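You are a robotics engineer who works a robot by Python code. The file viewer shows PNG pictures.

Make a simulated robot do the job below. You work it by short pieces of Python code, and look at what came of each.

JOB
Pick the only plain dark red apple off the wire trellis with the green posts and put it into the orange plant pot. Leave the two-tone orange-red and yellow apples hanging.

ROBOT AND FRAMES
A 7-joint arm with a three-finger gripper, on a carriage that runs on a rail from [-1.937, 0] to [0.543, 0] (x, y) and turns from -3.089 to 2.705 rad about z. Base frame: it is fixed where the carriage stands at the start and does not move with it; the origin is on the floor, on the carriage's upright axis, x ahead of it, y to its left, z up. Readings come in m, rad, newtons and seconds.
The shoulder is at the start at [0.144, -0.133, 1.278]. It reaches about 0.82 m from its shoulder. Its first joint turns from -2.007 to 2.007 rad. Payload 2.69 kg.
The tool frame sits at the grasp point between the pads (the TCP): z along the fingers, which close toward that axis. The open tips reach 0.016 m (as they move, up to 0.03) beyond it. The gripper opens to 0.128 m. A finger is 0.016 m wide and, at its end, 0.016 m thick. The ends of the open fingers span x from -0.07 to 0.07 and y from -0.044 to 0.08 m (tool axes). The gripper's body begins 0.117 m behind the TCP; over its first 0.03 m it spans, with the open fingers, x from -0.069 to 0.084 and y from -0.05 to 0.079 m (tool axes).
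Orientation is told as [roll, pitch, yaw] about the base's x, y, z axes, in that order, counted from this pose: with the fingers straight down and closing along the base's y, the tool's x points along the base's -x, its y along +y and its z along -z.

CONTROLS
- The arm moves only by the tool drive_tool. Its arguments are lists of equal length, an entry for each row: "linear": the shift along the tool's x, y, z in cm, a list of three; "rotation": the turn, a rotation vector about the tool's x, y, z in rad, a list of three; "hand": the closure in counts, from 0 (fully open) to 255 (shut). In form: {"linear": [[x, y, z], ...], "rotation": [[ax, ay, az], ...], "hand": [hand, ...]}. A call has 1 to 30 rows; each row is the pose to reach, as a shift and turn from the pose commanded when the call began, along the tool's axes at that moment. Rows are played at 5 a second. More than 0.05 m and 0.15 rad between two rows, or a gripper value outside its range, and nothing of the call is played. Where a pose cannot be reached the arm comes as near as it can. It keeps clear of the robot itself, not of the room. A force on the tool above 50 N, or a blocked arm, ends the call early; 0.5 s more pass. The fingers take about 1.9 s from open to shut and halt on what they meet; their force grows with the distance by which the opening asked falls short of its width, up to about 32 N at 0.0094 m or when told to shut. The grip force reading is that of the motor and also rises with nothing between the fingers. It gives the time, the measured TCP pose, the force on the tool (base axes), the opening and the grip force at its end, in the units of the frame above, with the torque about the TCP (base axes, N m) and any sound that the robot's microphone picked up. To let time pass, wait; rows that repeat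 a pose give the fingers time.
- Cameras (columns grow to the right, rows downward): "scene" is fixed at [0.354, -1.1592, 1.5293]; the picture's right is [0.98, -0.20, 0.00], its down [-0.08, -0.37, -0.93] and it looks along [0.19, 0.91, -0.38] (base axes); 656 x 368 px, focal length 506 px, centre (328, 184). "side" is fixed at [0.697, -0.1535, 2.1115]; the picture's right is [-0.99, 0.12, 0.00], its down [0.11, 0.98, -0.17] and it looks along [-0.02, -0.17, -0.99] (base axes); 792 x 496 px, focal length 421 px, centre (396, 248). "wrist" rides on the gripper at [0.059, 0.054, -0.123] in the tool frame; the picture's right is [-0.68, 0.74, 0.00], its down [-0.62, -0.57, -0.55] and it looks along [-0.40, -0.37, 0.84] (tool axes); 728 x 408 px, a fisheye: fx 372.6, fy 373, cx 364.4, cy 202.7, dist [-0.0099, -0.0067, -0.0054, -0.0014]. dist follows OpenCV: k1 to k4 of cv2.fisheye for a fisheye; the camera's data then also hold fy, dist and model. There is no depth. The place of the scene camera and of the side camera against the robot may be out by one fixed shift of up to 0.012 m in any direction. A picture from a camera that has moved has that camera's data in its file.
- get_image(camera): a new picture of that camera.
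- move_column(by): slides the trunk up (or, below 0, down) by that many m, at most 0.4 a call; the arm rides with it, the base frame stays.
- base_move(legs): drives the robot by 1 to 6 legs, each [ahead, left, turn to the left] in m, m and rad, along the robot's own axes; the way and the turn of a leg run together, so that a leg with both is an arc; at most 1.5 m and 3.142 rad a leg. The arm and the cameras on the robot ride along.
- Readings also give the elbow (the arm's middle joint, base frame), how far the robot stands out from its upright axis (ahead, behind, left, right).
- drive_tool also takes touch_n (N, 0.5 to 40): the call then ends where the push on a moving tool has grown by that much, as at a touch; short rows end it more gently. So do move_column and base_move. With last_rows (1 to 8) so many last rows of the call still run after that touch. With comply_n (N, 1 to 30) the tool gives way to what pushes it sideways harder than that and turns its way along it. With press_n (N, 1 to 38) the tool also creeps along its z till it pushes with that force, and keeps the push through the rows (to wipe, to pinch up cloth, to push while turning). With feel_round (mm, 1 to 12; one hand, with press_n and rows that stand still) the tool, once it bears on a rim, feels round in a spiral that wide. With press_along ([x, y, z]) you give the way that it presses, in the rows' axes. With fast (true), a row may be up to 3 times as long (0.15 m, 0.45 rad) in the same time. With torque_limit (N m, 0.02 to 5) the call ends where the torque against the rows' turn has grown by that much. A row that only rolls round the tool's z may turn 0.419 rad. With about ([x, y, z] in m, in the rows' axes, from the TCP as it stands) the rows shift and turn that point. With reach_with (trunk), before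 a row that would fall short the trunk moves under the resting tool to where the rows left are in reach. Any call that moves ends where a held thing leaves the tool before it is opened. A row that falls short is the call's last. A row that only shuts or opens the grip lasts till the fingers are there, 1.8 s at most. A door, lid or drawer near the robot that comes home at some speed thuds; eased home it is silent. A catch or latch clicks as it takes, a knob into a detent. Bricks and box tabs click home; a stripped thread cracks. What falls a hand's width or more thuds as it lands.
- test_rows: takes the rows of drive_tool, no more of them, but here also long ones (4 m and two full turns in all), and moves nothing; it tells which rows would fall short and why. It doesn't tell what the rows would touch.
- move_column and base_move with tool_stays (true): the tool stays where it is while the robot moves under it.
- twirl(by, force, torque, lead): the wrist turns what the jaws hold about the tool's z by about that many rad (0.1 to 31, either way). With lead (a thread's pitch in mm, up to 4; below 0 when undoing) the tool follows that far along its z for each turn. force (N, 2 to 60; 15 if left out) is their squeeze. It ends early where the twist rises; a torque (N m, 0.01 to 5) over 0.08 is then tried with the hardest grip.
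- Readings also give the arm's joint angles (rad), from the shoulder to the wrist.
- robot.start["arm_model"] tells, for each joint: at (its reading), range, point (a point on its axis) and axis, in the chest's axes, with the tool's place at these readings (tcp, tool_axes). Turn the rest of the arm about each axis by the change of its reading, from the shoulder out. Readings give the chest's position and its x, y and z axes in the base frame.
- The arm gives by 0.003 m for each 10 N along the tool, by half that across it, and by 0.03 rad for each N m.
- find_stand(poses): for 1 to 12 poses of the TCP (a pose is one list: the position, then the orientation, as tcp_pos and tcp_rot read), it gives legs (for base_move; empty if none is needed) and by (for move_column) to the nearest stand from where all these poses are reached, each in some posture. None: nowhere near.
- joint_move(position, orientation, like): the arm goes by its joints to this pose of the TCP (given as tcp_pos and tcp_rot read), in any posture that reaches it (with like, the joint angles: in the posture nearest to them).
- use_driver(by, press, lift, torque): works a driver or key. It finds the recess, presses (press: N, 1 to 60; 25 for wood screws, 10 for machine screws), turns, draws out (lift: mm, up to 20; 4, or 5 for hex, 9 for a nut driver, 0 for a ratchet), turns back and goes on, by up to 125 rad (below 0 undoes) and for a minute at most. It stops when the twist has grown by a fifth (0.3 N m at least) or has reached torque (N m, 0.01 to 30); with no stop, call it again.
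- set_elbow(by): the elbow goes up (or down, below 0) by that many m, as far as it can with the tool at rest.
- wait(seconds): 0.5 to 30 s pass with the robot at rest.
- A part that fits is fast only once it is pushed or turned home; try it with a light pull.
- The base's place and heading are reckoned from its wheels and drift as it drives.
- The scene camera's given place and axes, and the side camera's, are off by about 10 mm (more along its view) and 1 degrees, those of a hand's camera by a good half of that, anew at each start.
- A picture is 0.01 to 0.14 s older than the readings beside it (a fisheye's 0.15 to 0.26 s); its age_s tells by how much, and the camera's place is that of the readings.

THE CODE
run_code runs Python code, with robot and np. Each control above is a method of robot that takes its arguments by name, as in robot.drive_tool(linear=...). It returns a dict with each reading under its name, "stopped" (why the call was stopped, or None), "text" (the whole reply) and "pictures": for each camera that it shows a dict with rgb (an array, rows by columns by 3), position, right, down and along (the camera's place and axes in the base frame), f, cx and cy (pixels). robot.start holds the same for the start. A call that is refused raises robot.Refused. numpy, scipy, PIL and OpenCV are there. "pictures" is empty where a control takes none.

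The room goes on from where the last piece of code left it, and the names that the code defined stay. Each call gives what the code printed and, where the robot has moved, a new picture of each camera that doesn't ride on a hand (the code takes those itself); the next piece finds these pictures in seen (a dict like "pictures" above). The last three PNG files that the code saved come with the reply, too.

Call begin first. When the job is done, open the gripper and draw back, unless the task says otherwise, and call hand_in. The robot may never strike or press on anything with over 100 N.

Request:
begin()

```text
The code runs in /workdir/runs/start0.
time: 0.0
tcp_pos: [0.2687, -0.3334, 1.4442]
tcp_rot: [-0.002, -0.001, 0.001]
force: [0.4, -0.3, -0.6]
moment: [0.03, -0.05, -0.02]
grip_width: 0.128
finger_force: 0.0
joint angles: [1.009, 0.0, 0.037, 1.042, -1.295, 2.861, -2.304]
elbow: [0.1684, -0.1739, 1.5839]
trunk travel left (down, up): [-0.915, 0.075]
robot x, y, heading: [-0.0001, -0.0028, 0.004]
stands out: [0.753, 2.147, 0.238, 0.39]
chest position: [0.0, 0.0003, 1.2972]
chest axes: [[1.0, 0.0, 0.0], [0.0, 1.0, 0.0], [0.0, 0.0, 1.0]]
at 0 s; pictures: scene, side
```

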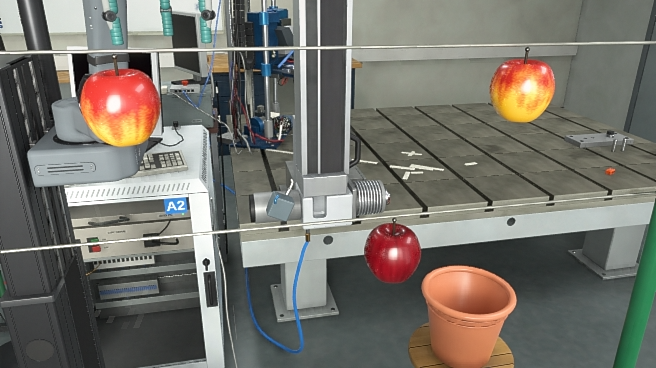

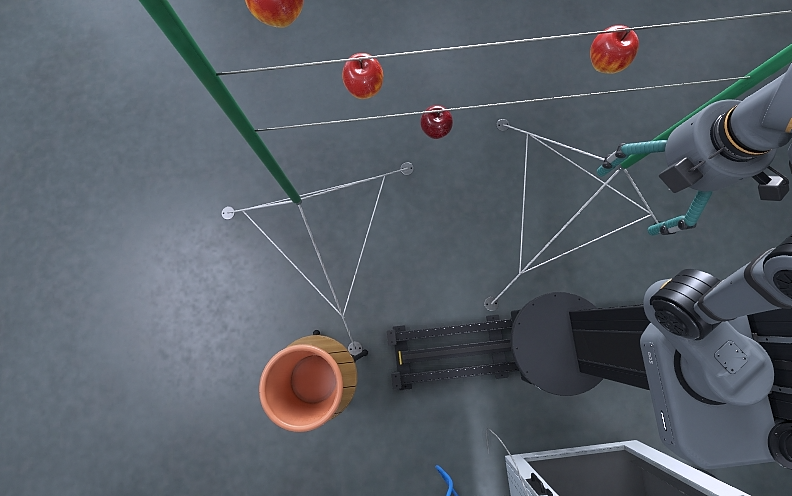

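```python
from PIL import Image
import cv2, json
s=robot.start
for k,v in s.items():
    if k!='pictures': print(k, v)
for k,p in s['pictures'].items():
    print(k,{a:b for a,b in p.items() if a!='rgb'})
def save(p,name,sc=2,box=None):
    im=Image.fromarray(p['rgb'] if isinstance(p,dict) else p)
    if box: im=im.crop(box)
    im=im.resize((int(im.width*sc),int(im.height*sc)),Image.LANCZOS); im.save(name)
w=robot.get_image(camera='wrist')
print({a:b for a,b in w['pictures']['wrist'].items() if a!='rgb'})
save(s['pictures']['scene'],'a.png');save(s['pictures']['side'],'b.png');save(w['pictures']['wrist'],'c.png')
```

```text
stopped None
text time: 0.0
tcp_pos: [0.2687, -0.3334, 1.4442]
tcp_rot: [-0.002, -0.001, 0.001]
force: [0.4, -0.3, -0.6]
moment: [0.03, -0.05, -0.02]
grip_width: 0.128
finger_force: 0.0
joint angles: [1.009, 0.0, 0.037, 1.042, -1.295, 2.861, -2.304]
elbow: [0.1684, -0.1739, 1.5839]
trunk travel left (down, up): [-0.915, 0.075]
robot x, y, heading: [-0.0001, -0.0028, 0.004]
stands out: [0.753, 2.147, 0.238, 0.39]
chest position: [0.0, 0.0003, 1.2972]
chest axes: [[1.0, 0.0, 0.0], [0.0, 1.0, 0.0], [0.0, 0.0, 1.0]]
time 0.0
tcp_pos [0.2687, -0.3334, 1.4442]
tcp_rot [-0.002, -0.001, 0.001]
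force [0.4, -0.3, -0.6]
moment [0.03, -0.05, -0.02]
grip_width 0.128
finger_force 0.0
joint angles [1.009, 0.0, 0.037, 1.042, -1.295, 2.861, -2.304]
elbow [0.1684, -0.1739, 1.5839]
trunk travel left (down, up) [-0.915, 0.075]
robot x, y, heading [-0.0001, -0.0028, 0.004]
stands out [0.753, 2.147, 0.238, 0.39]
chest position [0.0, 0.0003, 1.2972]
chest axes [[1.0, 0.0, 0.0], [0.0, 1.0, 0.0], [0.0, 0.0, 1.0]]
arm_model {'at': [1.00845, 0.0, 0.03735, 1.04214, -1.29469, 2.8599, -2.30314], 'range': [[-1.95477, 1.95477], [-2.35619, 2.35619], [-0.31416, 2.70526], [0.03491, 2.56563], [-2.86234, 2.86234], [-2.86234, 2.86234], [-3.00197, 3.00197]], 'point': [[0.06, 0.0, -0.1], [0.1437, -0.1328, -0.02], [0.1437, -0.1328, 0.0], [0.1681, -0.1716, 0.2857], [0.1944, -0.2132, 0.3519], [0.2689, -0.3314, 0.4266], [0.2689, -0.3315, 0.3566]], 'axis': [[0.0, 0.0, -1.0], [0.0, 0.0, -1.0], [0.846, 0.5331, 0.0], [0.846, 0.5331, 0.0], [0.4701, -0.7459, 0.4719], [0.6444, -0.5798, -0.4985], [0.001, -0.0017, -1.0]], 'slides': [False, False, False, False, False, False, False], 'tcp': [0.2691, -0.3319, 0.1466], 'tool_axes': [[-1.0, 0.0, -0.001], [0.0, 1.0, -0.0017], [0.001, -0.0017, -1.0]]}
scene {'position': array([ 0.354 , -1.1592,  1.5293]), 'right': array([ 0.979 , -0.2036,  0.    ]), 'down': array([-0.0772, -0.3712, -0.9254]), 'along': array([ 0.1884,  0.906 , -0.3791]), 'f': 505.5, 'cx': 328.0, 'cy': 184.0, 'age_s': 0.019}
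wrist {'position': array([ 0.2098, -0.2767,  1.5682]), 'right': array([ 6.76e-01,  7.37e-01, -4.00e-04]), 'down': array([ 0.6153, -0.5641,  0.5507]), 'along': array([ 0.4057, -0.3725, -0.8346]), 'f': 372.6, 'cx': 364.4, 'cy': 202.7, 'fy': 373.0, 'dist': array([-0.0099, -0.0067, -0.0054, -0.0014]), 'model': 'fisheye', 'age_s': 0.227}
side {'position': array([ 0.697 , -0.1535,  2.1115]), 'right': array([-0.9932,  0.1163,  0.    ]), 'down': array([ 0.1146,  0.9791, -0.1681]), 'along': array([-0.0195, -0.1669, -0.9858]), 'f': 421.4, 'cx': 396.0, 'cy': 248.0, 'age_s': 0.016}
{'position': array([ 0.2098, -0.2767,  1.5682]), 'right': array([ 6.76e-01,  7.37e-01, -4.00e-04]), 'down': array([ 0.6153, -0.5641,  0.5507]), 'along': array([ 0.4057, -0.3725, -0.8346]), 'f': 372.6, 'cx': 364.4, 'cy': 202.7, 'fy': 373.0, 'dist': array([-0.0099, -0.0067, -0.0054, -0.0014]), 'model': 'fisheye', 'age_s': 0.227}
at 0 s; pictures: a.png, b.png, c.png
```

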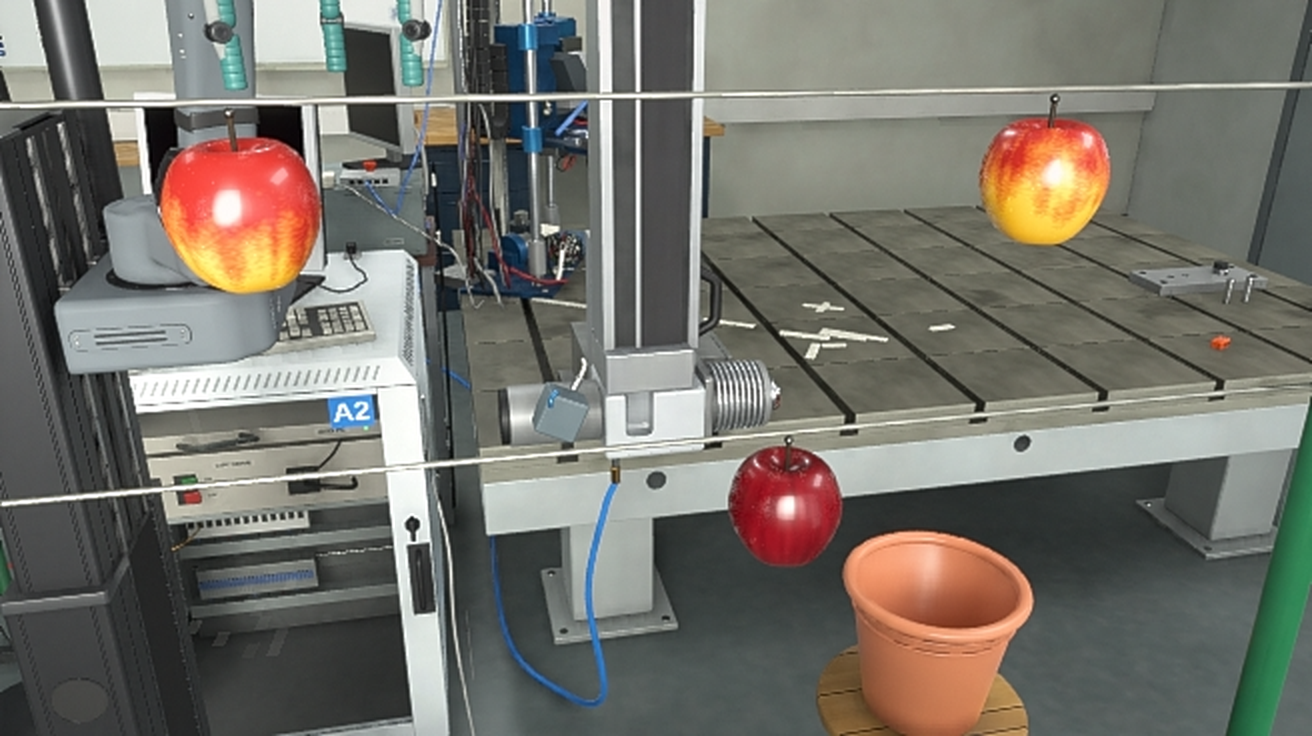

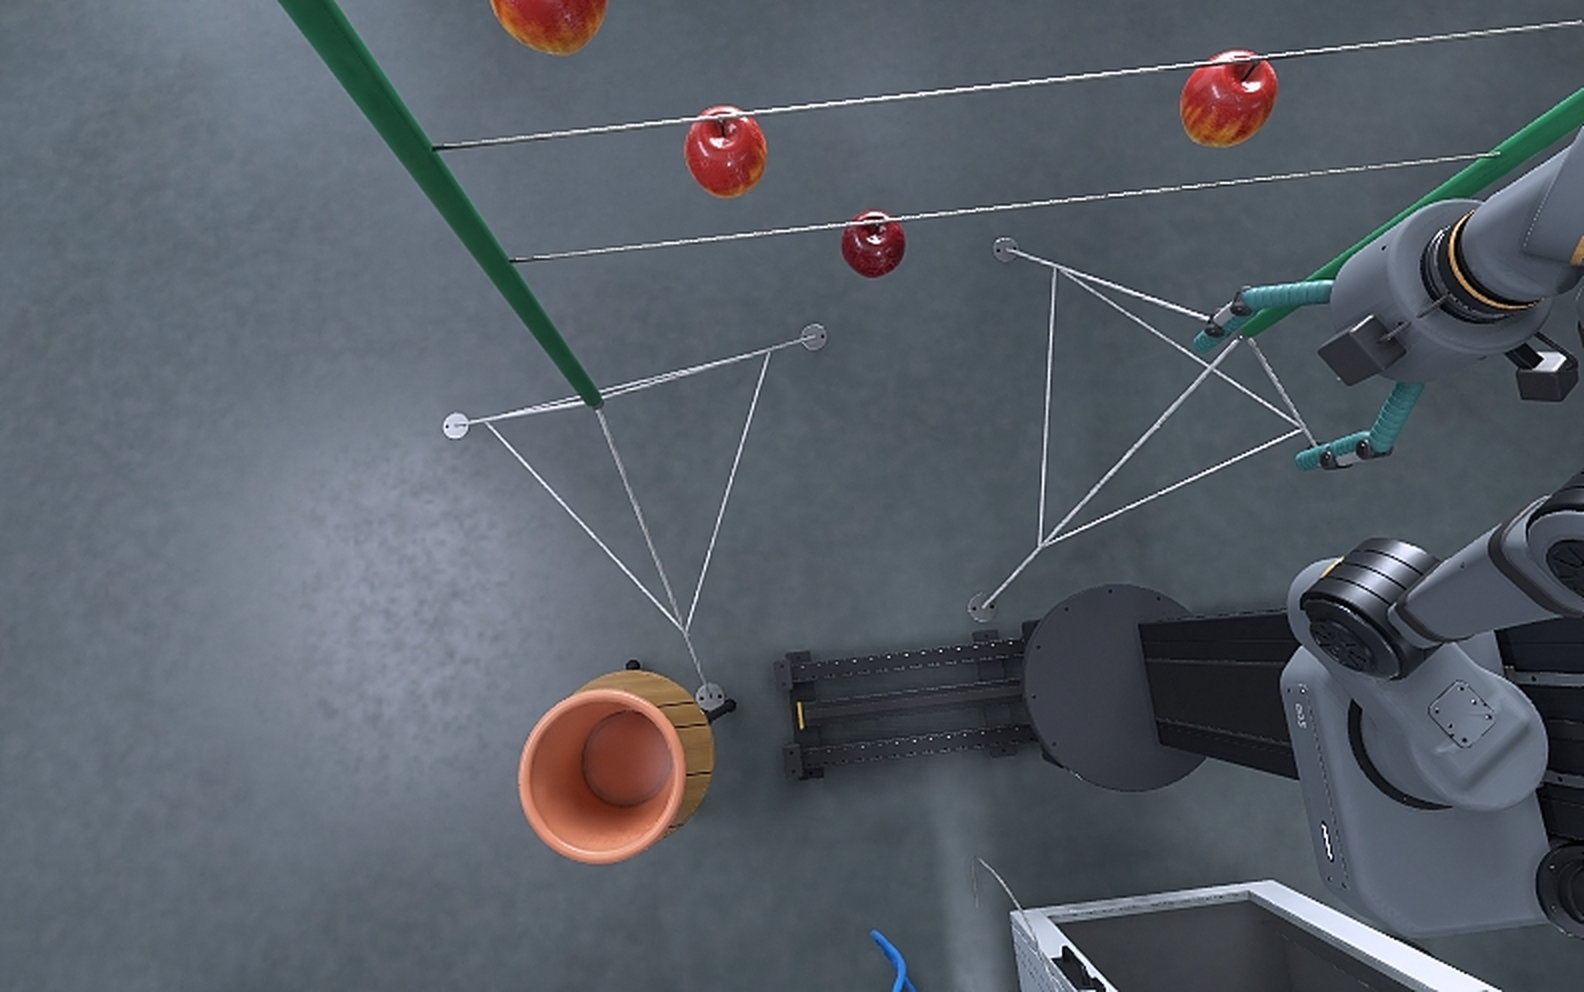

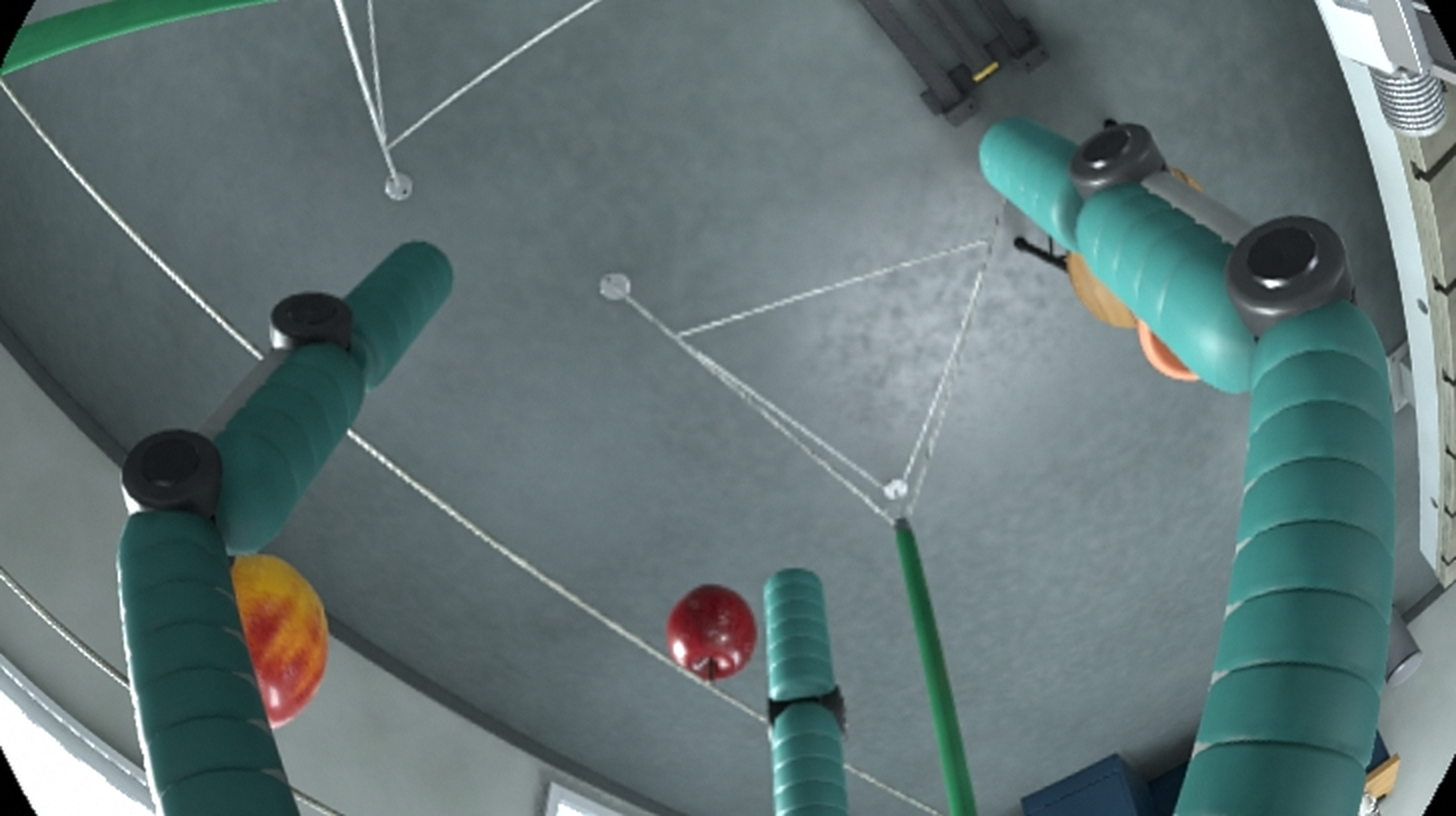

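```python
from scipy.spatial.transform import Rotation as Rot
def ray(p,u,v):
    if p.get('model')=='fisheye':
        K=np.array([[p['f'],0,p['cx']],[0,p['fy'],p['cy']],[0,0,1.]])
        x,y=cv2.fisheye.undistortPoints(np.array([[[u,v]]],float),K,np.array(p['dist'],float))[0,0]
    else: x=(u-p['cx'])/p['f'];y=(v-p['cy'])/p['f']
    d=np.array(p['along'])+x*np.array(p['right'])+y*np.array(p['down'])
    return np.array(p['position']),d/np.linalg.norm(d)
def proj(p,X):
    d=np.array(X,float)-p['position']; c=np.array([d@p['right'],d@p['down'],d@p['along']])
    if p.get('model')=='fisheye':
        r=np.hypot(c[0],c[1]);th=np.arctan2(r,c[2]);k=p['dist']
        td=th*(1+k[0]*th**2+k[1]*th**4+k[2]*th**6+k[3]*th**8)
        return np.array([p['cx']+p['f']*td*c[0]/r,p['cy']+p['fy']*td*c[1]/r])
    return np.array([p['cx']+p['f']*c[0]/c[2],p['cy']+p['f']*c[1]/c[2]])
def tri(rs):
    A=np.zeros((3,3));b=np.zeros(3)
    for o,d in rs:
        M=np.eye(3)-np.outer(d,d);A+=M;b+=M@o
    X=np.linalg.solve(A,b)
    return X,[round(float(np.linalg.norm(np.cross(X-o,d))),4) for o,d in rs],[round(float((X-o)@d),3) for o,d in rs]
SC=s['pictures']['scene'];SI=s['pictures']['side'];W0=w['pictures']['wrist']
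np.set_printoptions(precision=4,suppress=True)
print('red',tri([ray(SC,392.7,253),ray(SI,436.7,122),ray(W0,355.7,316)]))
print('red',tri([ray(SC,392.7,253),ray(SI,436.7,122)]))
print('stemtop',tri([ray(SC,394.5,220),ray(SI,437,111),ray(W0,355.5,340)]))
print('A left',tri([ray(SC,120,107),ray(SI,614,49)]))
print('A right',tri([ray(SC,522,90),ray(SI,363,76)]))
print('pot rim',tri([ray(SC,469,293),ray(SI,301,388)]))
def atz(p,u,v,z):
    o,d=ray(p,u,v);return o+d*(z-o[2])/d[2]
save(SC,'a.png',5,(340,190,540,368));save(SI,'b.png',5,(240,310,400,450));save(SC,'c.png',10,(355,205,430,290))
```

```text
red (array([ 0.551 , -0.6014,  1.187 ]), [0.0073, 0.0048, 0.0057], [0.683, 1.038, 0.606])
red (array([ 0.5539, -0.5978,  1.1881]), [0.005, 0.005], [0.687, 1.035])
stemtop (array([ 0.5525, -0.6026,  1.2352]), [0.0061, 0.0028, 0.006], [0.66, 0.995, 0.578])
A left (array([ 0.2422, -0.5968,  1.4032]), [0.0035, 0.0035], [0.587, 0.951])
A right (array([ 0.709 , -0.6024,  1.4001]), [0.0037, 0.0037], [0.673, 0.841])
pot rim (array([1.0425, 0.0338, 0.632 ]), [0.0012, 0.0012], [1.644, 1.531])
at 0 s; pictures: a.png, b.png, c.png
```

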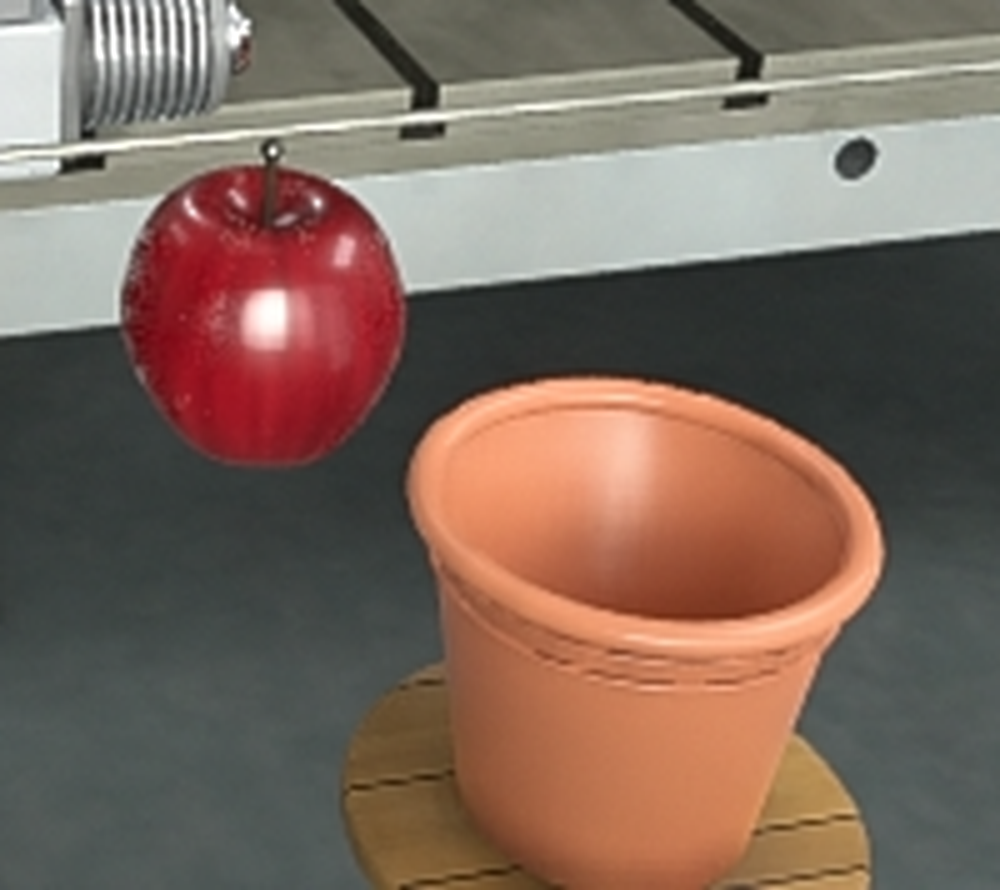

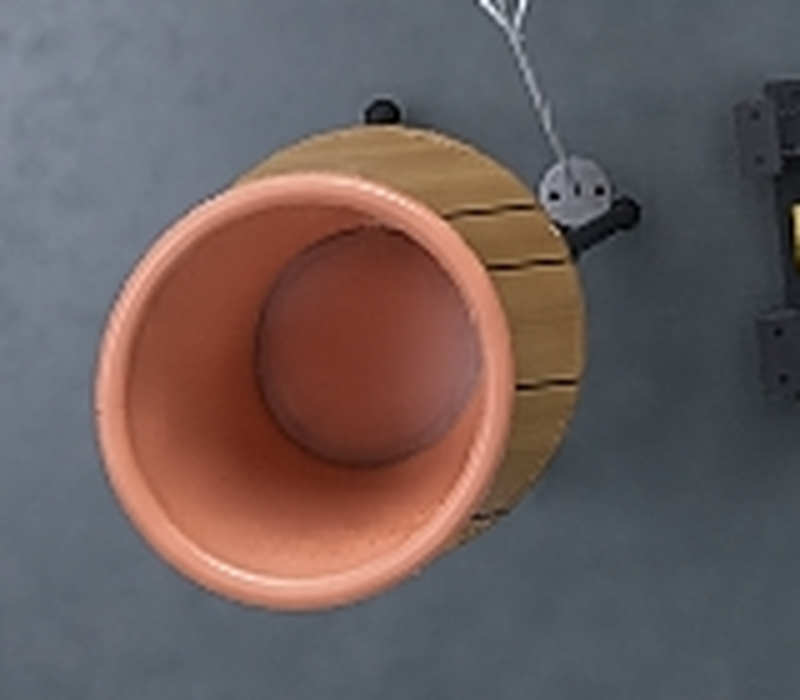

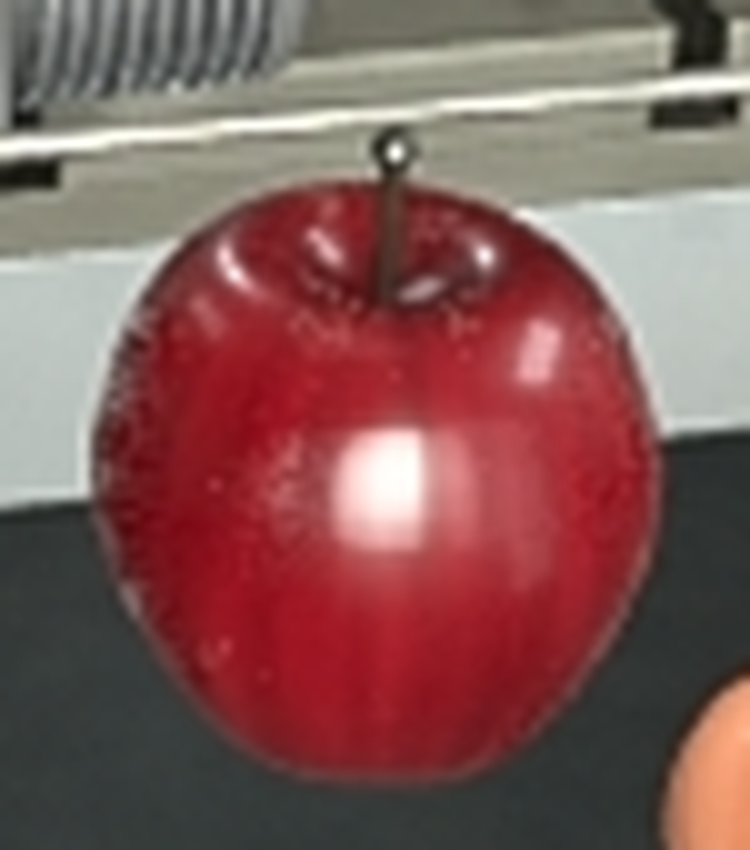

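```python
R0=np.diag([-1.,1,-1])
def Rof(rpy): return Rot.from_euler('xyz',rpy).as_matrix()@R0
def rpyof(R): return Rot.from_matrix(R@R0.T).as_euler('xyz')
last=dict(s)
hand=0
def cur(): return np.array(last['tcp_pos'],float),Rof(last['tcp_rot'])
def show(r):
    global last
    if 'tcp_pos' in r: last=r
    print(r['text'])
def rows_to(P,R,h=None,step=0.03,rstep=0.1,n=None,start=None):
    p0,Ra=start or cur()
    d=Ra.T@(np.array(P)-p0); rv=Rot.from_matrix(Ra.T@R).as_rotvec()
    if n is None: n=int(max(1,np.ceil(np.linalg.norm(d)/step),np.ceil(np.linalg.norm(rv)/rstep)))
    h=hand if h is None else h
    return dict(linear=[(d*100*(i+1)/n).tolist() for i in range(n)],rotation=[(rv*(i+1)/n).tolist() for i in range(n)],hand=[int(h)]*n)
Rg=Rof([-np.pi/2,0,0]);print(Rg)
rw=rows_to([0.552,-0.44,1.187],Rg)
print(robot.test_rows(**rw)['text'])
print(robot.find_stand(poses=[[0.552,-0.44,1.187,-np.pi/2,0,0],[0.552,-0.61,1.187,-np.pi/2,0,0]])['text'])
print(robot.find_stand(poses=[[1.04,0.03,0.75,0,0,0],[1.04,0.03,0.43,0,0,0]])['text'])
```

```text
[[-1.  0.  0.]
 [ 0.  0. -1.]
 [ 0. -1. -0.]]
every row is in reach
legs: [[0.0751, 0.0, 0.0]]
by: 0.0
legs: [[0.5404, 0.0, 0.0]]
by: -0.4
at 0 s; pictures: scene, side
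```

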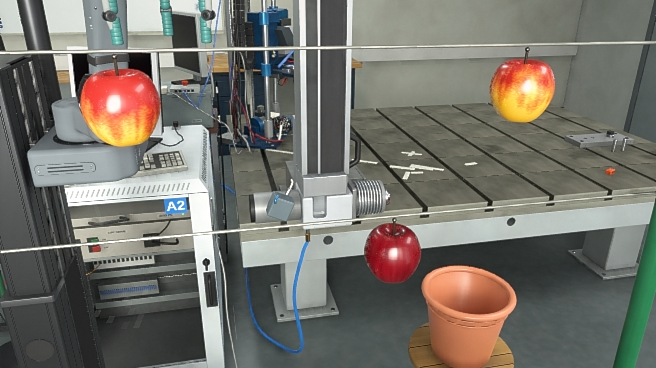

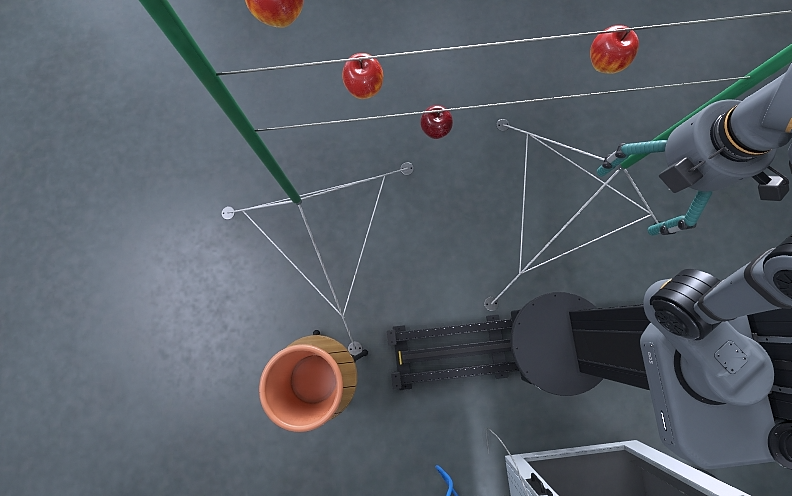

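```python
def aty(p,u,v,y):
    o,d=ray(p,u,v);return o+d*(y-o[1])/d[1]
for uv in [(491,303),(503,124),(355,348),(407,168),(228,213)]: print('foot',atz(SI,*uv,0))
for uv in [(622,168),(299,202),(255,130),(750,77),(217,74)]: print('post',aty(SI,*uv,-0.60))
save(SI,'a.png',4,(370,240,680,420))
m=s['arm_model']
def fk(q):
    T=np.eye(4);pts=[]
    for i in range(7):
        pts.append((T@np.r_[m['point'][i],1])[:3])
        a=np.array(m['axis'][i]);a/=np.linalg.norm(a);pt=np.array(m['point'][i])
        Rr=Rot.from_rotvec(a*(q[i]-m['at'][i])).as_matrix()
        Ti=np.eye(4);Ti[:3,:3]=Rr;Ti[:3,3]=pt-Rr@pt
        T=T@Ti
    return (T@np.r_[m['tcp'],1])[:3],T[:3,:3]@np.array(m['tool_axes']).T,np.array(pts)
print(fk(s['joint angles']))
```

```text
foot [ 0.2183 -0.1805  0.    ]
foot [ 0.0083 -1.113   0.    ]
foot [ 0.9118 -0.0421  0.    ]
foot [ 0.5483 -0.9277  0.    ]
foot [ 1.4942 -0.7935  0.    ]
post [-0.1854 -0.6     0.6449]
post [ 0.9891 -0.6     0.6742]
post [ 0.9582 -0.6     1.2383]
post [-0.1647 -0.6     1.2333]
post [ 0.9525 -0.6     1.4522]
(array([ 0.269 , -0.3318,  0.1467]), array([[-1.    ,  0.0004,  0.0017],
       [ 0.0004,  1.    , -0.0016],
       [-0.0017, -0.0016, -1.    ]]), array([[ 0.06  ,  0.    , -0.1   ],
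       [ 0.1436, -0.1328, -0.02  ],
       [ 0.1436, -0.1328, -0.    ],
       [ 0.168 , -0.1716,  0.2857],
       [ 0.1942, -0.2132,  0.3519],
       [ 0.2686, -0.3314,  0.4267],
       [ 0.2687, -0.3315,  0.3567]]))
at 0 s; pictures: a.png
```

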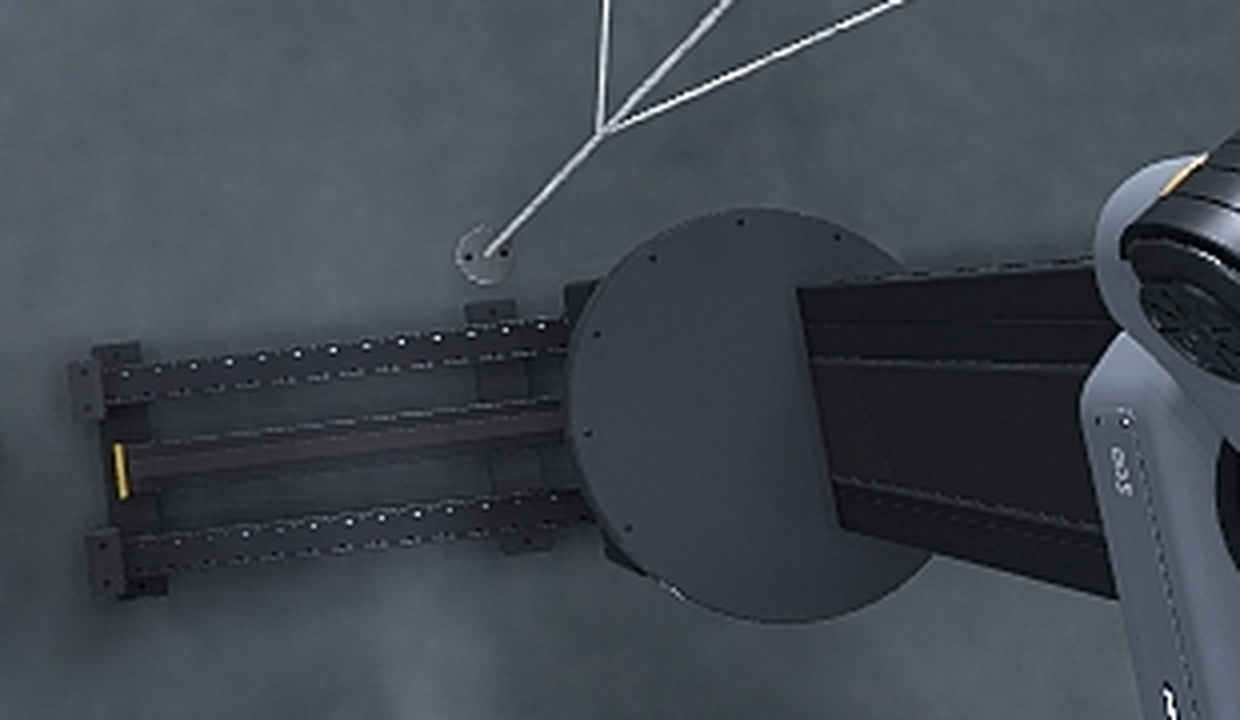

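```python
show(robot.base_move(legs=[[0.15,0,0]]))
rw=rows_to([0.552,-0.44,1.187],Rg)
print(robot.test_rows(**rw)['text'])
```

```text
time: 2.0
tcp_pos: [0.4174, -0.3311, 1.4445]
tcp_rot: [-0.002, -0.001, -0.001]
force: [-0.3, 0.2, -0.4]
moment: [0.01, -0.04, -0.01]
grip_width: 0.128
finger_force: 0.0
joint angles: [1.009, 0.0, 0.037, 1.042, -1.295, 2.861, -2.304]
elbow: [0.3191, -0.1729, 1.5833]
trunk travel left (down, up): [-0.915, 0.075]
robot x, y, heading: [0.1517, -0.0008, 0.002]
stands out: [0.603, 2.297, 0.238, 0.39]
chest position: [0.149, 0.0001, 1.2971]
chest axes: [[1.0, -0.001, 0.0007], [0.001, 1.0, 0.0], [-0.0007, 0.0, 1.0]]
every row is in reach
at 2 s; pictures: scene, side
```

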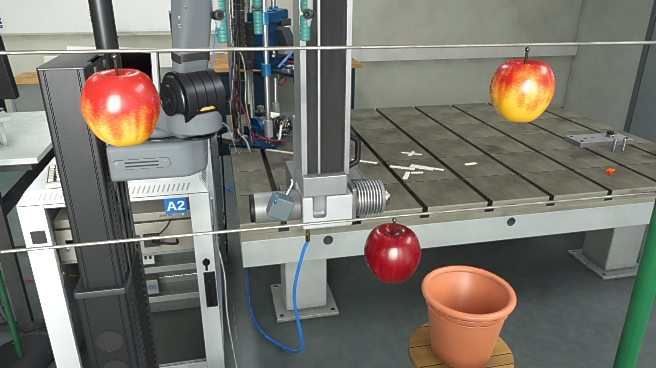

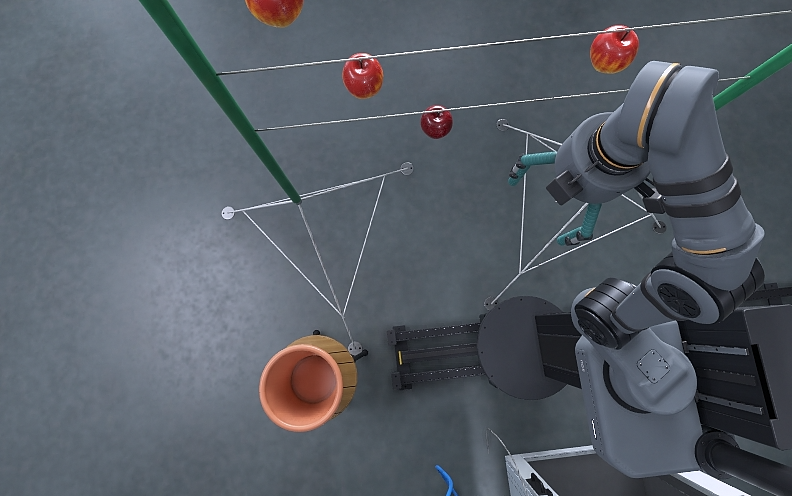

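```python
Rh=Rof([-np.pi/4,0,0])
show(robot.drive_tool(**rows_to([0.50,-0.39,1.28],Rh,step=0.02,rstep=0.07)))
```

```text
time: 4.9
tcp_pos: [0.5008, -0.3912, 1.2811]
tcp_rot: [-0.787, 0.0, 0.0]
force: [0.0, -0.2, -0.2]
moment: [0.01, -0.01, 0.04]
grip_width: 0.128
finger_force: 0.0
joint angles: [0.41, 0.311, -0.164, 2.363, -1.258, 0.761, -0.136]
elbow: [0.3468, -0.0558, 1.5878]
joints allow a turn about the tool's z of: [3.142, -2.967]
trunk travel left (down, up): [-0.915, 0.075]
robot x, y, heading: [0.1519, -0.0008, 0.002]
stands out: [0.603, 2.298, 0.238, 0.435]
chest position: [0.1494, 0.0002, 1.2971]
chest axes: [[1.0, -0.0009, 0.0005], [0.0009, 1.0, -0.0001], [-0.0005, 0.0001, 1.0]]
at 5 s; pictures: scene, side
```

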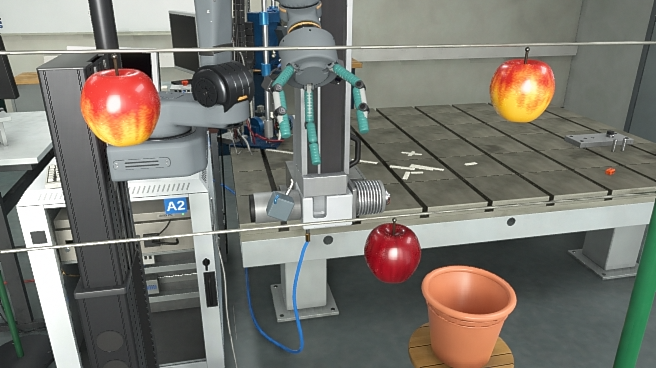

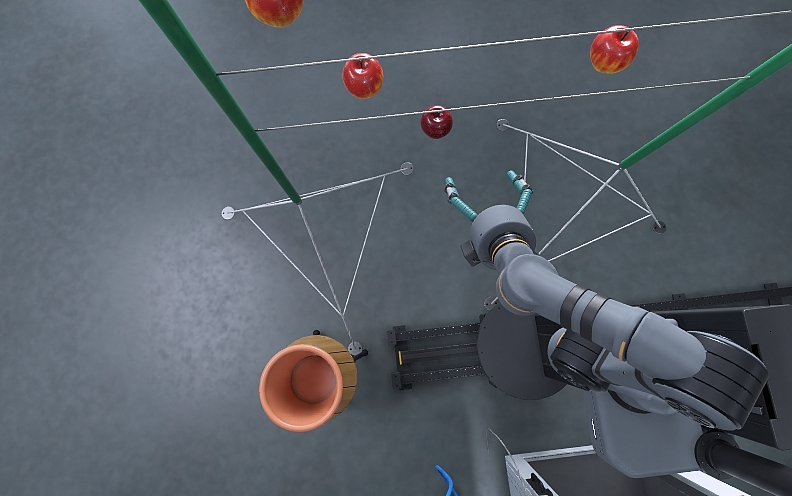

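```python
rw=rows_to([0.552,-0.45,1.187],Rg,step=0.02,rstep=0.07)
t=robot.test_rows(**rw)['text'];print(t)
if t.startswith('every'):
    show(robot.drive_tool(**rw))
    W1=robot.get_image(camera='wrist')['pictures']['wrist'];save(W1,'a.png')
```

```text
every row is in reach
time: 7.8
tcp_pos: [0.5538, -0.4512, 1.1842]
tcp_rot: [-1.571, -0.003, -0.007]
force: [-0.1, 0.1, 0.2]
moment: [0.03, -0.03, 0.01]
grip_width: 0.128
finger_force: 0.1
joint angles: [0.267, 0.321, 1.033, 2.398, -2.878, 2.147, 1.073]
elbow: [0.5817, -0.1891, 1.4188]
joints allow a turn about the tool's z of: [1.92, -4.014]
trunk travel left (down, up): [-0.915, 0.075]
robot x, y, heading: [0.1519, -0.0008, 0.002]
stands out: [0.603, 2.298, 0.237, 0.467]
chest position: [0.1516, 0.0008, 1.302]
chest axes: [[1.0, -0.001, 0.0], [0.001, 1.0, 0.0003], [0.0, -0.0003, 1.0]]
at 8 s; pictures: scene, side, a.png
```

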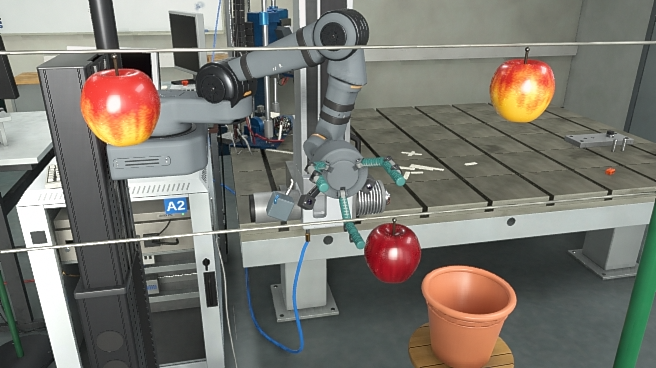

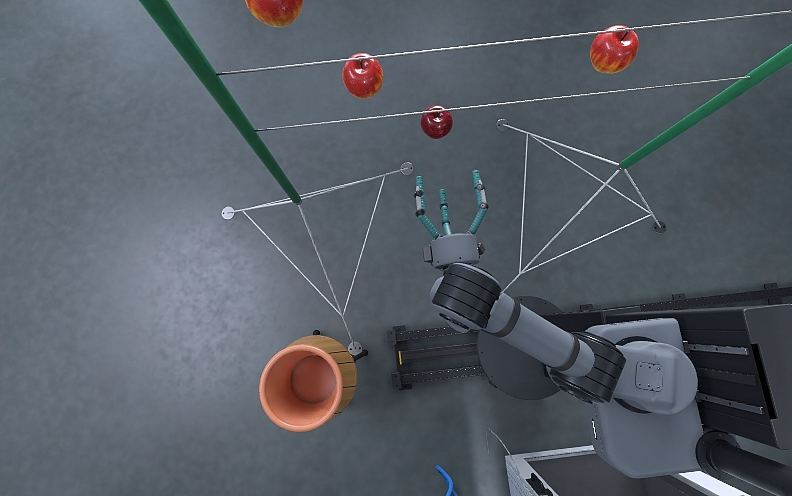

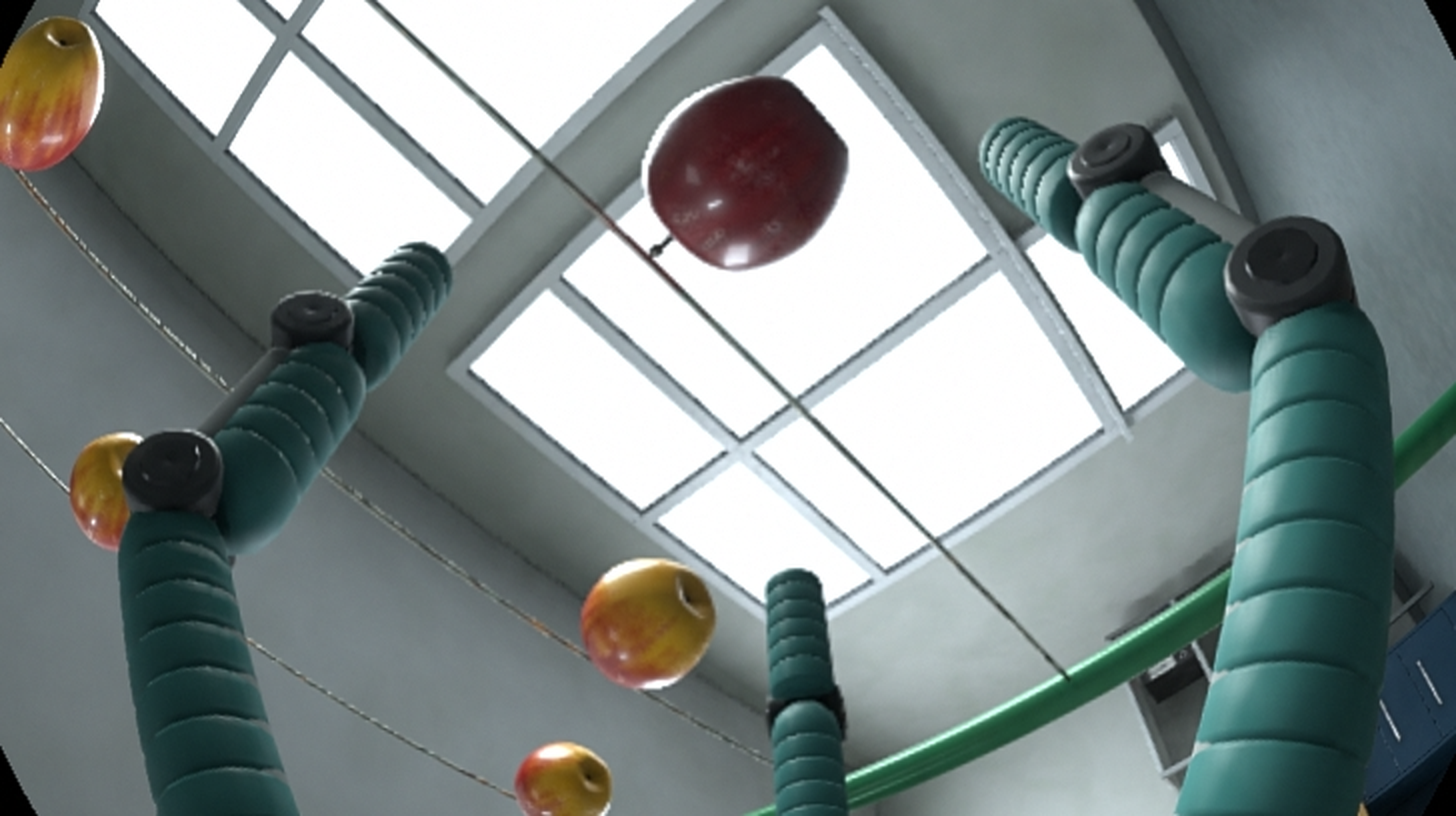

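```python
SC1=seen['scene'];SI1=seen['side']
print('red',tri([ray(SC,392.7,253),ray(SI,436.7,122),ray(W0,355.7,316),ray(W1,372.5,86)]))
print('red wrist only',tri([ray(W0,355.7,316),ray(W1,372.5,86)]))
print('knob',tri([ray(SC,394.5,220),ray(W0,355.5,340),ray(W1,328,125.5)]))
p,R=cur()
for t in [(0,0.072,0.008),(0.062,-0.036,0.008),(-0.062,-0.036,0.008)]:
    X=p+R@np.array(t);print(X,proj(SC1,X),proj(SI1,X),proj(W1,X)*2)
save(SC1,'a.png',8,(295,140,435,290));save(SI1,'b.png',8,(390,95,510,245))
```

```text
red (array([ 0.5514, -0.6026,  1.183 ]), [0.0092, 0.0048, 0.0049, 0.0058], [0.685, 1.042, 0.609, 0.285])
red wrist only (array([ 0.5526, -0.6107,  1.1785]), [0.0001, 0.0001], [0.617, 0.293])
knob (array([ 0.5531, -0.6072,  1.2322]), [0.0089, 0.0035, 0.006], [0.658, 0.583, 0.303])
[ 0.554  -0.4592  1.1122] [360.4283 251.429 ] [439.2029 188.076 ] [1023.8648  167.9943]
[ 0.4916 -0.4588  1.22  ] [322.8899 194.1272] [472.0254 170.129 ] [407.4028 300.5876]
[ 0.6156 -0.4596  1.2204] [399.8291 187.7823] [416.4605 175.9263] [795.9326 611.8173]
at 8 s; pictures: a.png, b.png
```

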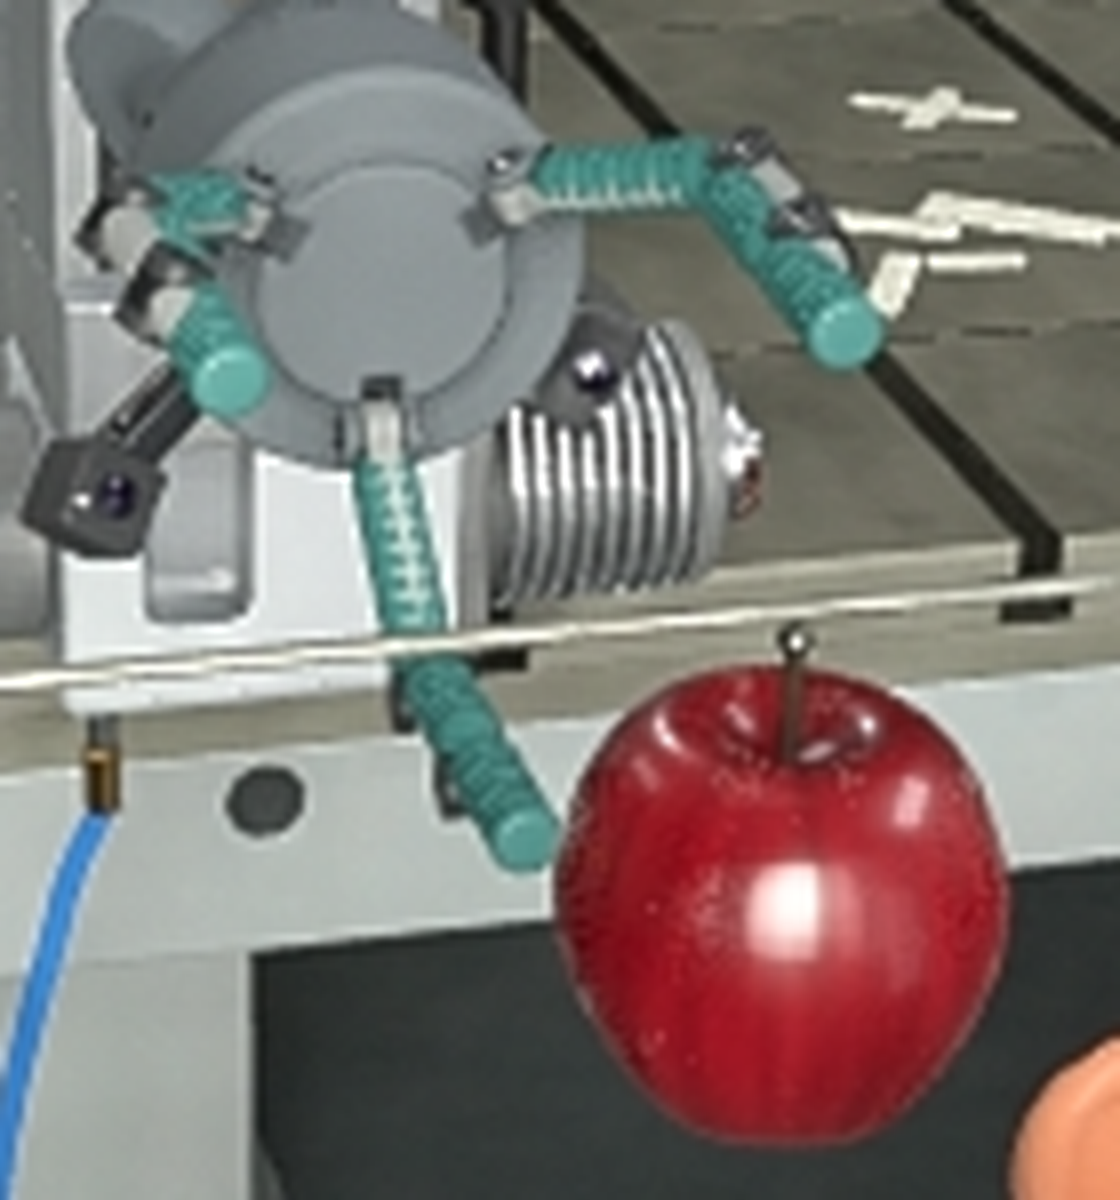

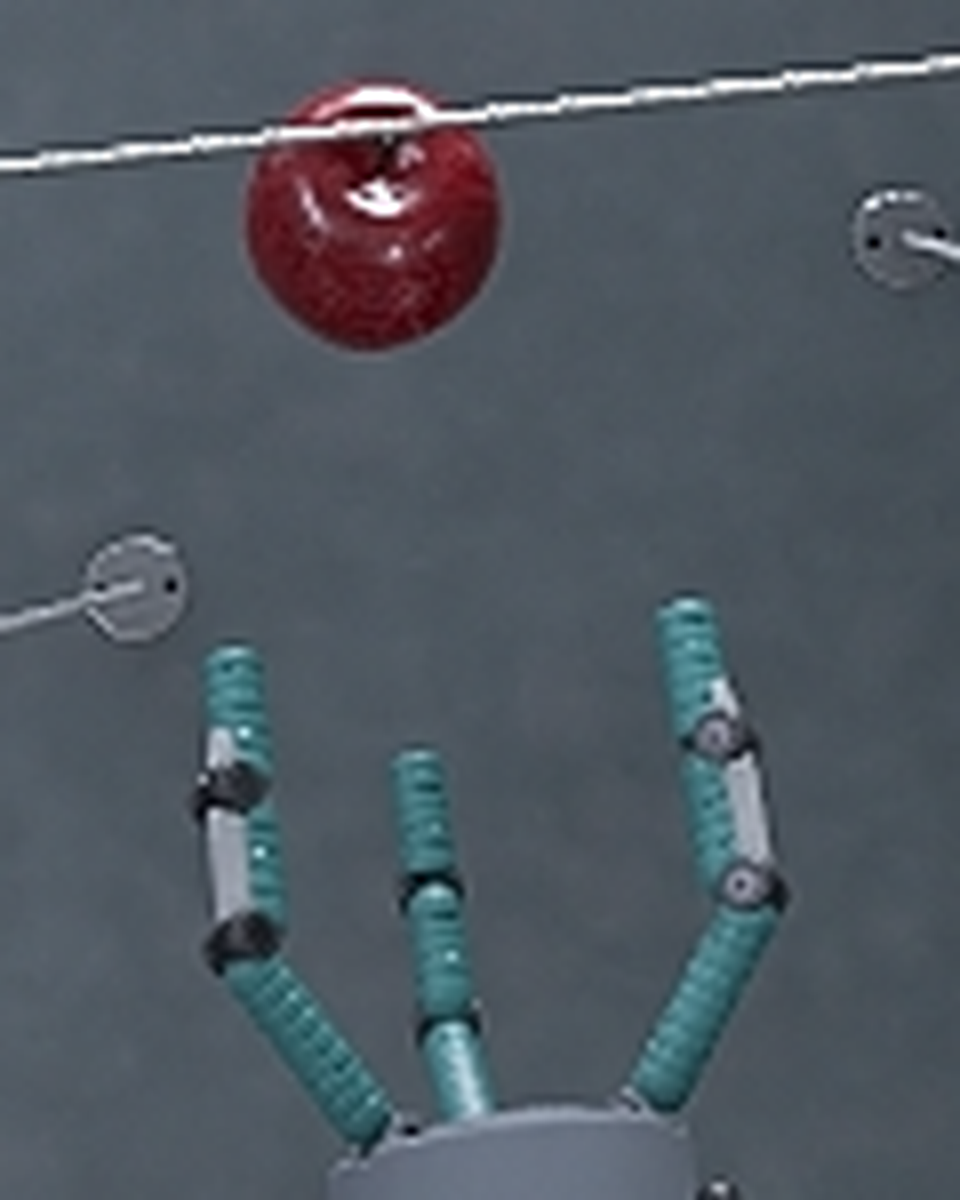

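```python
obsS=[(360.6,245),(323.6,187.4),(400.6,181.5)];obsI=[(442.1,189),(475.6,170),(419.3,176)]
dS=[];dI=[]
for t,a,b in zip([(0,0.072,0.016),(0.062,-0.036,0.016),(-0.062,-0.036,0.016)],obsS,obsI):
    X=p+R@np.array(t);dS.append(proj(SC1,X)-a);dI.append(proj(SI1,X)-b)
print(np.array(dS),np.array(dI));dS=np.mean(dS,0);dI=np.mean(dI,0)
def rS(u,v): return ray(SC,u+dS[0],v+dS[1])
def rI(u,v): return ray(SI,u+dI[0],v+dI[1])
print('red',tri([rS(392.7,253),rI(436.7,122)]))
print('red',tri([rS(392.7,253),rI(436.7,122),ray(W1,372.5,86)]))
print('knob',tri([rS(394.4,220),rI(438,111),ray(W1,328,125.5)]))
print('pot',tri([rS(469,293),rI(301,388)]))
print(robot.test_rows(**rows_to([0.553,-0.625,1.18],Rg))['text'])
```

```text
[[1.0815 8.8502]
 [0.2743 8.7726]
 [0.89   8.2118]] [[-3.3069 -4.0228]
 [-4.0773 -3.2925]
 [-3.2641 -3.5133]]
red (array([ 0.5559, -0.6096,  1.1813]), [0.0007, 0.0007], [0.681, 1.046])
red (array([ 0.5547, -0.6105,  1.1799]), [0.0024, 0.0005, 0.0026], [0.681, 1.047, 0.293])
knob (array([ 0.5549, -0.6122,  1.2294]), [0.002, 0.0013, 0.0026], [0.655, 1.004, 0.307])
pot (array([1.0532, 0.0268, 0.6039]), [0.0063, 0.0063], [1.659, 1.56])
every row is in reach
at 8 s; pictures: scene, side
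```

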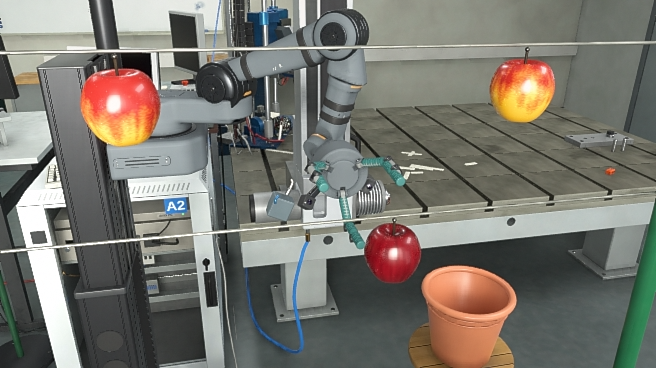

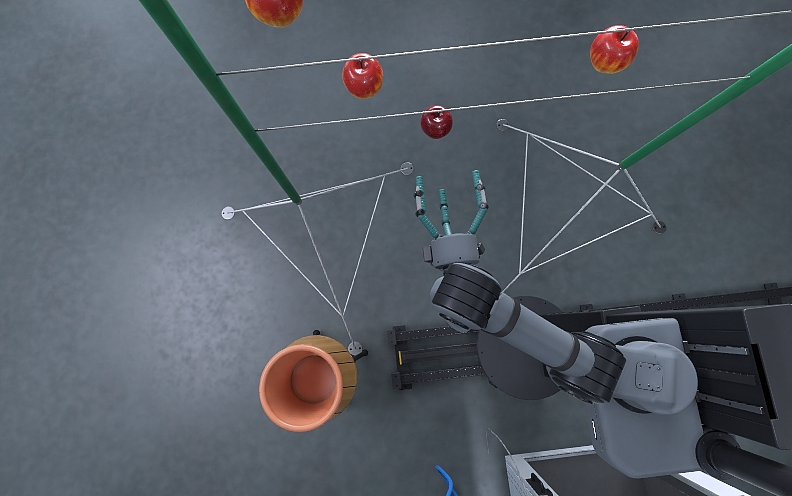

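```python
hand=40
show(robot.drive_tool(**rows_to([0.5545,-0.54,1.182],Rg,step=0.012),touch_n=4))
W2=robot.get_image(camera='wrist')['pictures']['wrist'];save(W2,'a.png')
def crops():
    a=robot.get_image(camera='scene')['pictures']['scene'];b=robot.get_image(camera='side')['pictures']['side']
    A=Image.fromarray(a['rgb']).crop((310,160,460,310)).resize((750,750),Image.LANCZOS)
    B=Image.fromarray(b['rgb']).crop((365,75,515,225)).resize((750,750),Image.LANCZOS)
    C=Image.new('RGB',(1500,750));C.paste(A,(0,0));C.paste(B,(750,0));C.save('b.png')
crops()
```

```text
time: 11.8
tcp_pos: [0.5536, -0.5393, 1.1841]
tcp_rot: [-1.57, 0.005, 0.008]
force: [-0.4, 0.0, 0.9]
moment: [0.01, 0.0, 0.01]
grip_width: 0.1082
finger_force: 0.1
joint angles: [0.677, -0.047, 1.033, 2.227, -2.875, 2.012, 0.993]
elbow: [0.5448, -0.2558, 1.4191]
joints allow a turn about the tool's z of: [1.92, -4.014]
trunk travel left (down, up): [-0.919, 0.071]
robot x, y, heading: [0.1519, -0.0008, 0.002]
stands out: [0.603, 2.298, 0.238, 0.561]
chest position: [0.1514, 0.0012, 1.302]
chest axes: [[1.0, -0.001, 0.0002], [0.001, 1.0, 0.0], [-0.0002, 0.0, 1.0]]
at 12 s; pictures: scene, side, a.png, b.png
```

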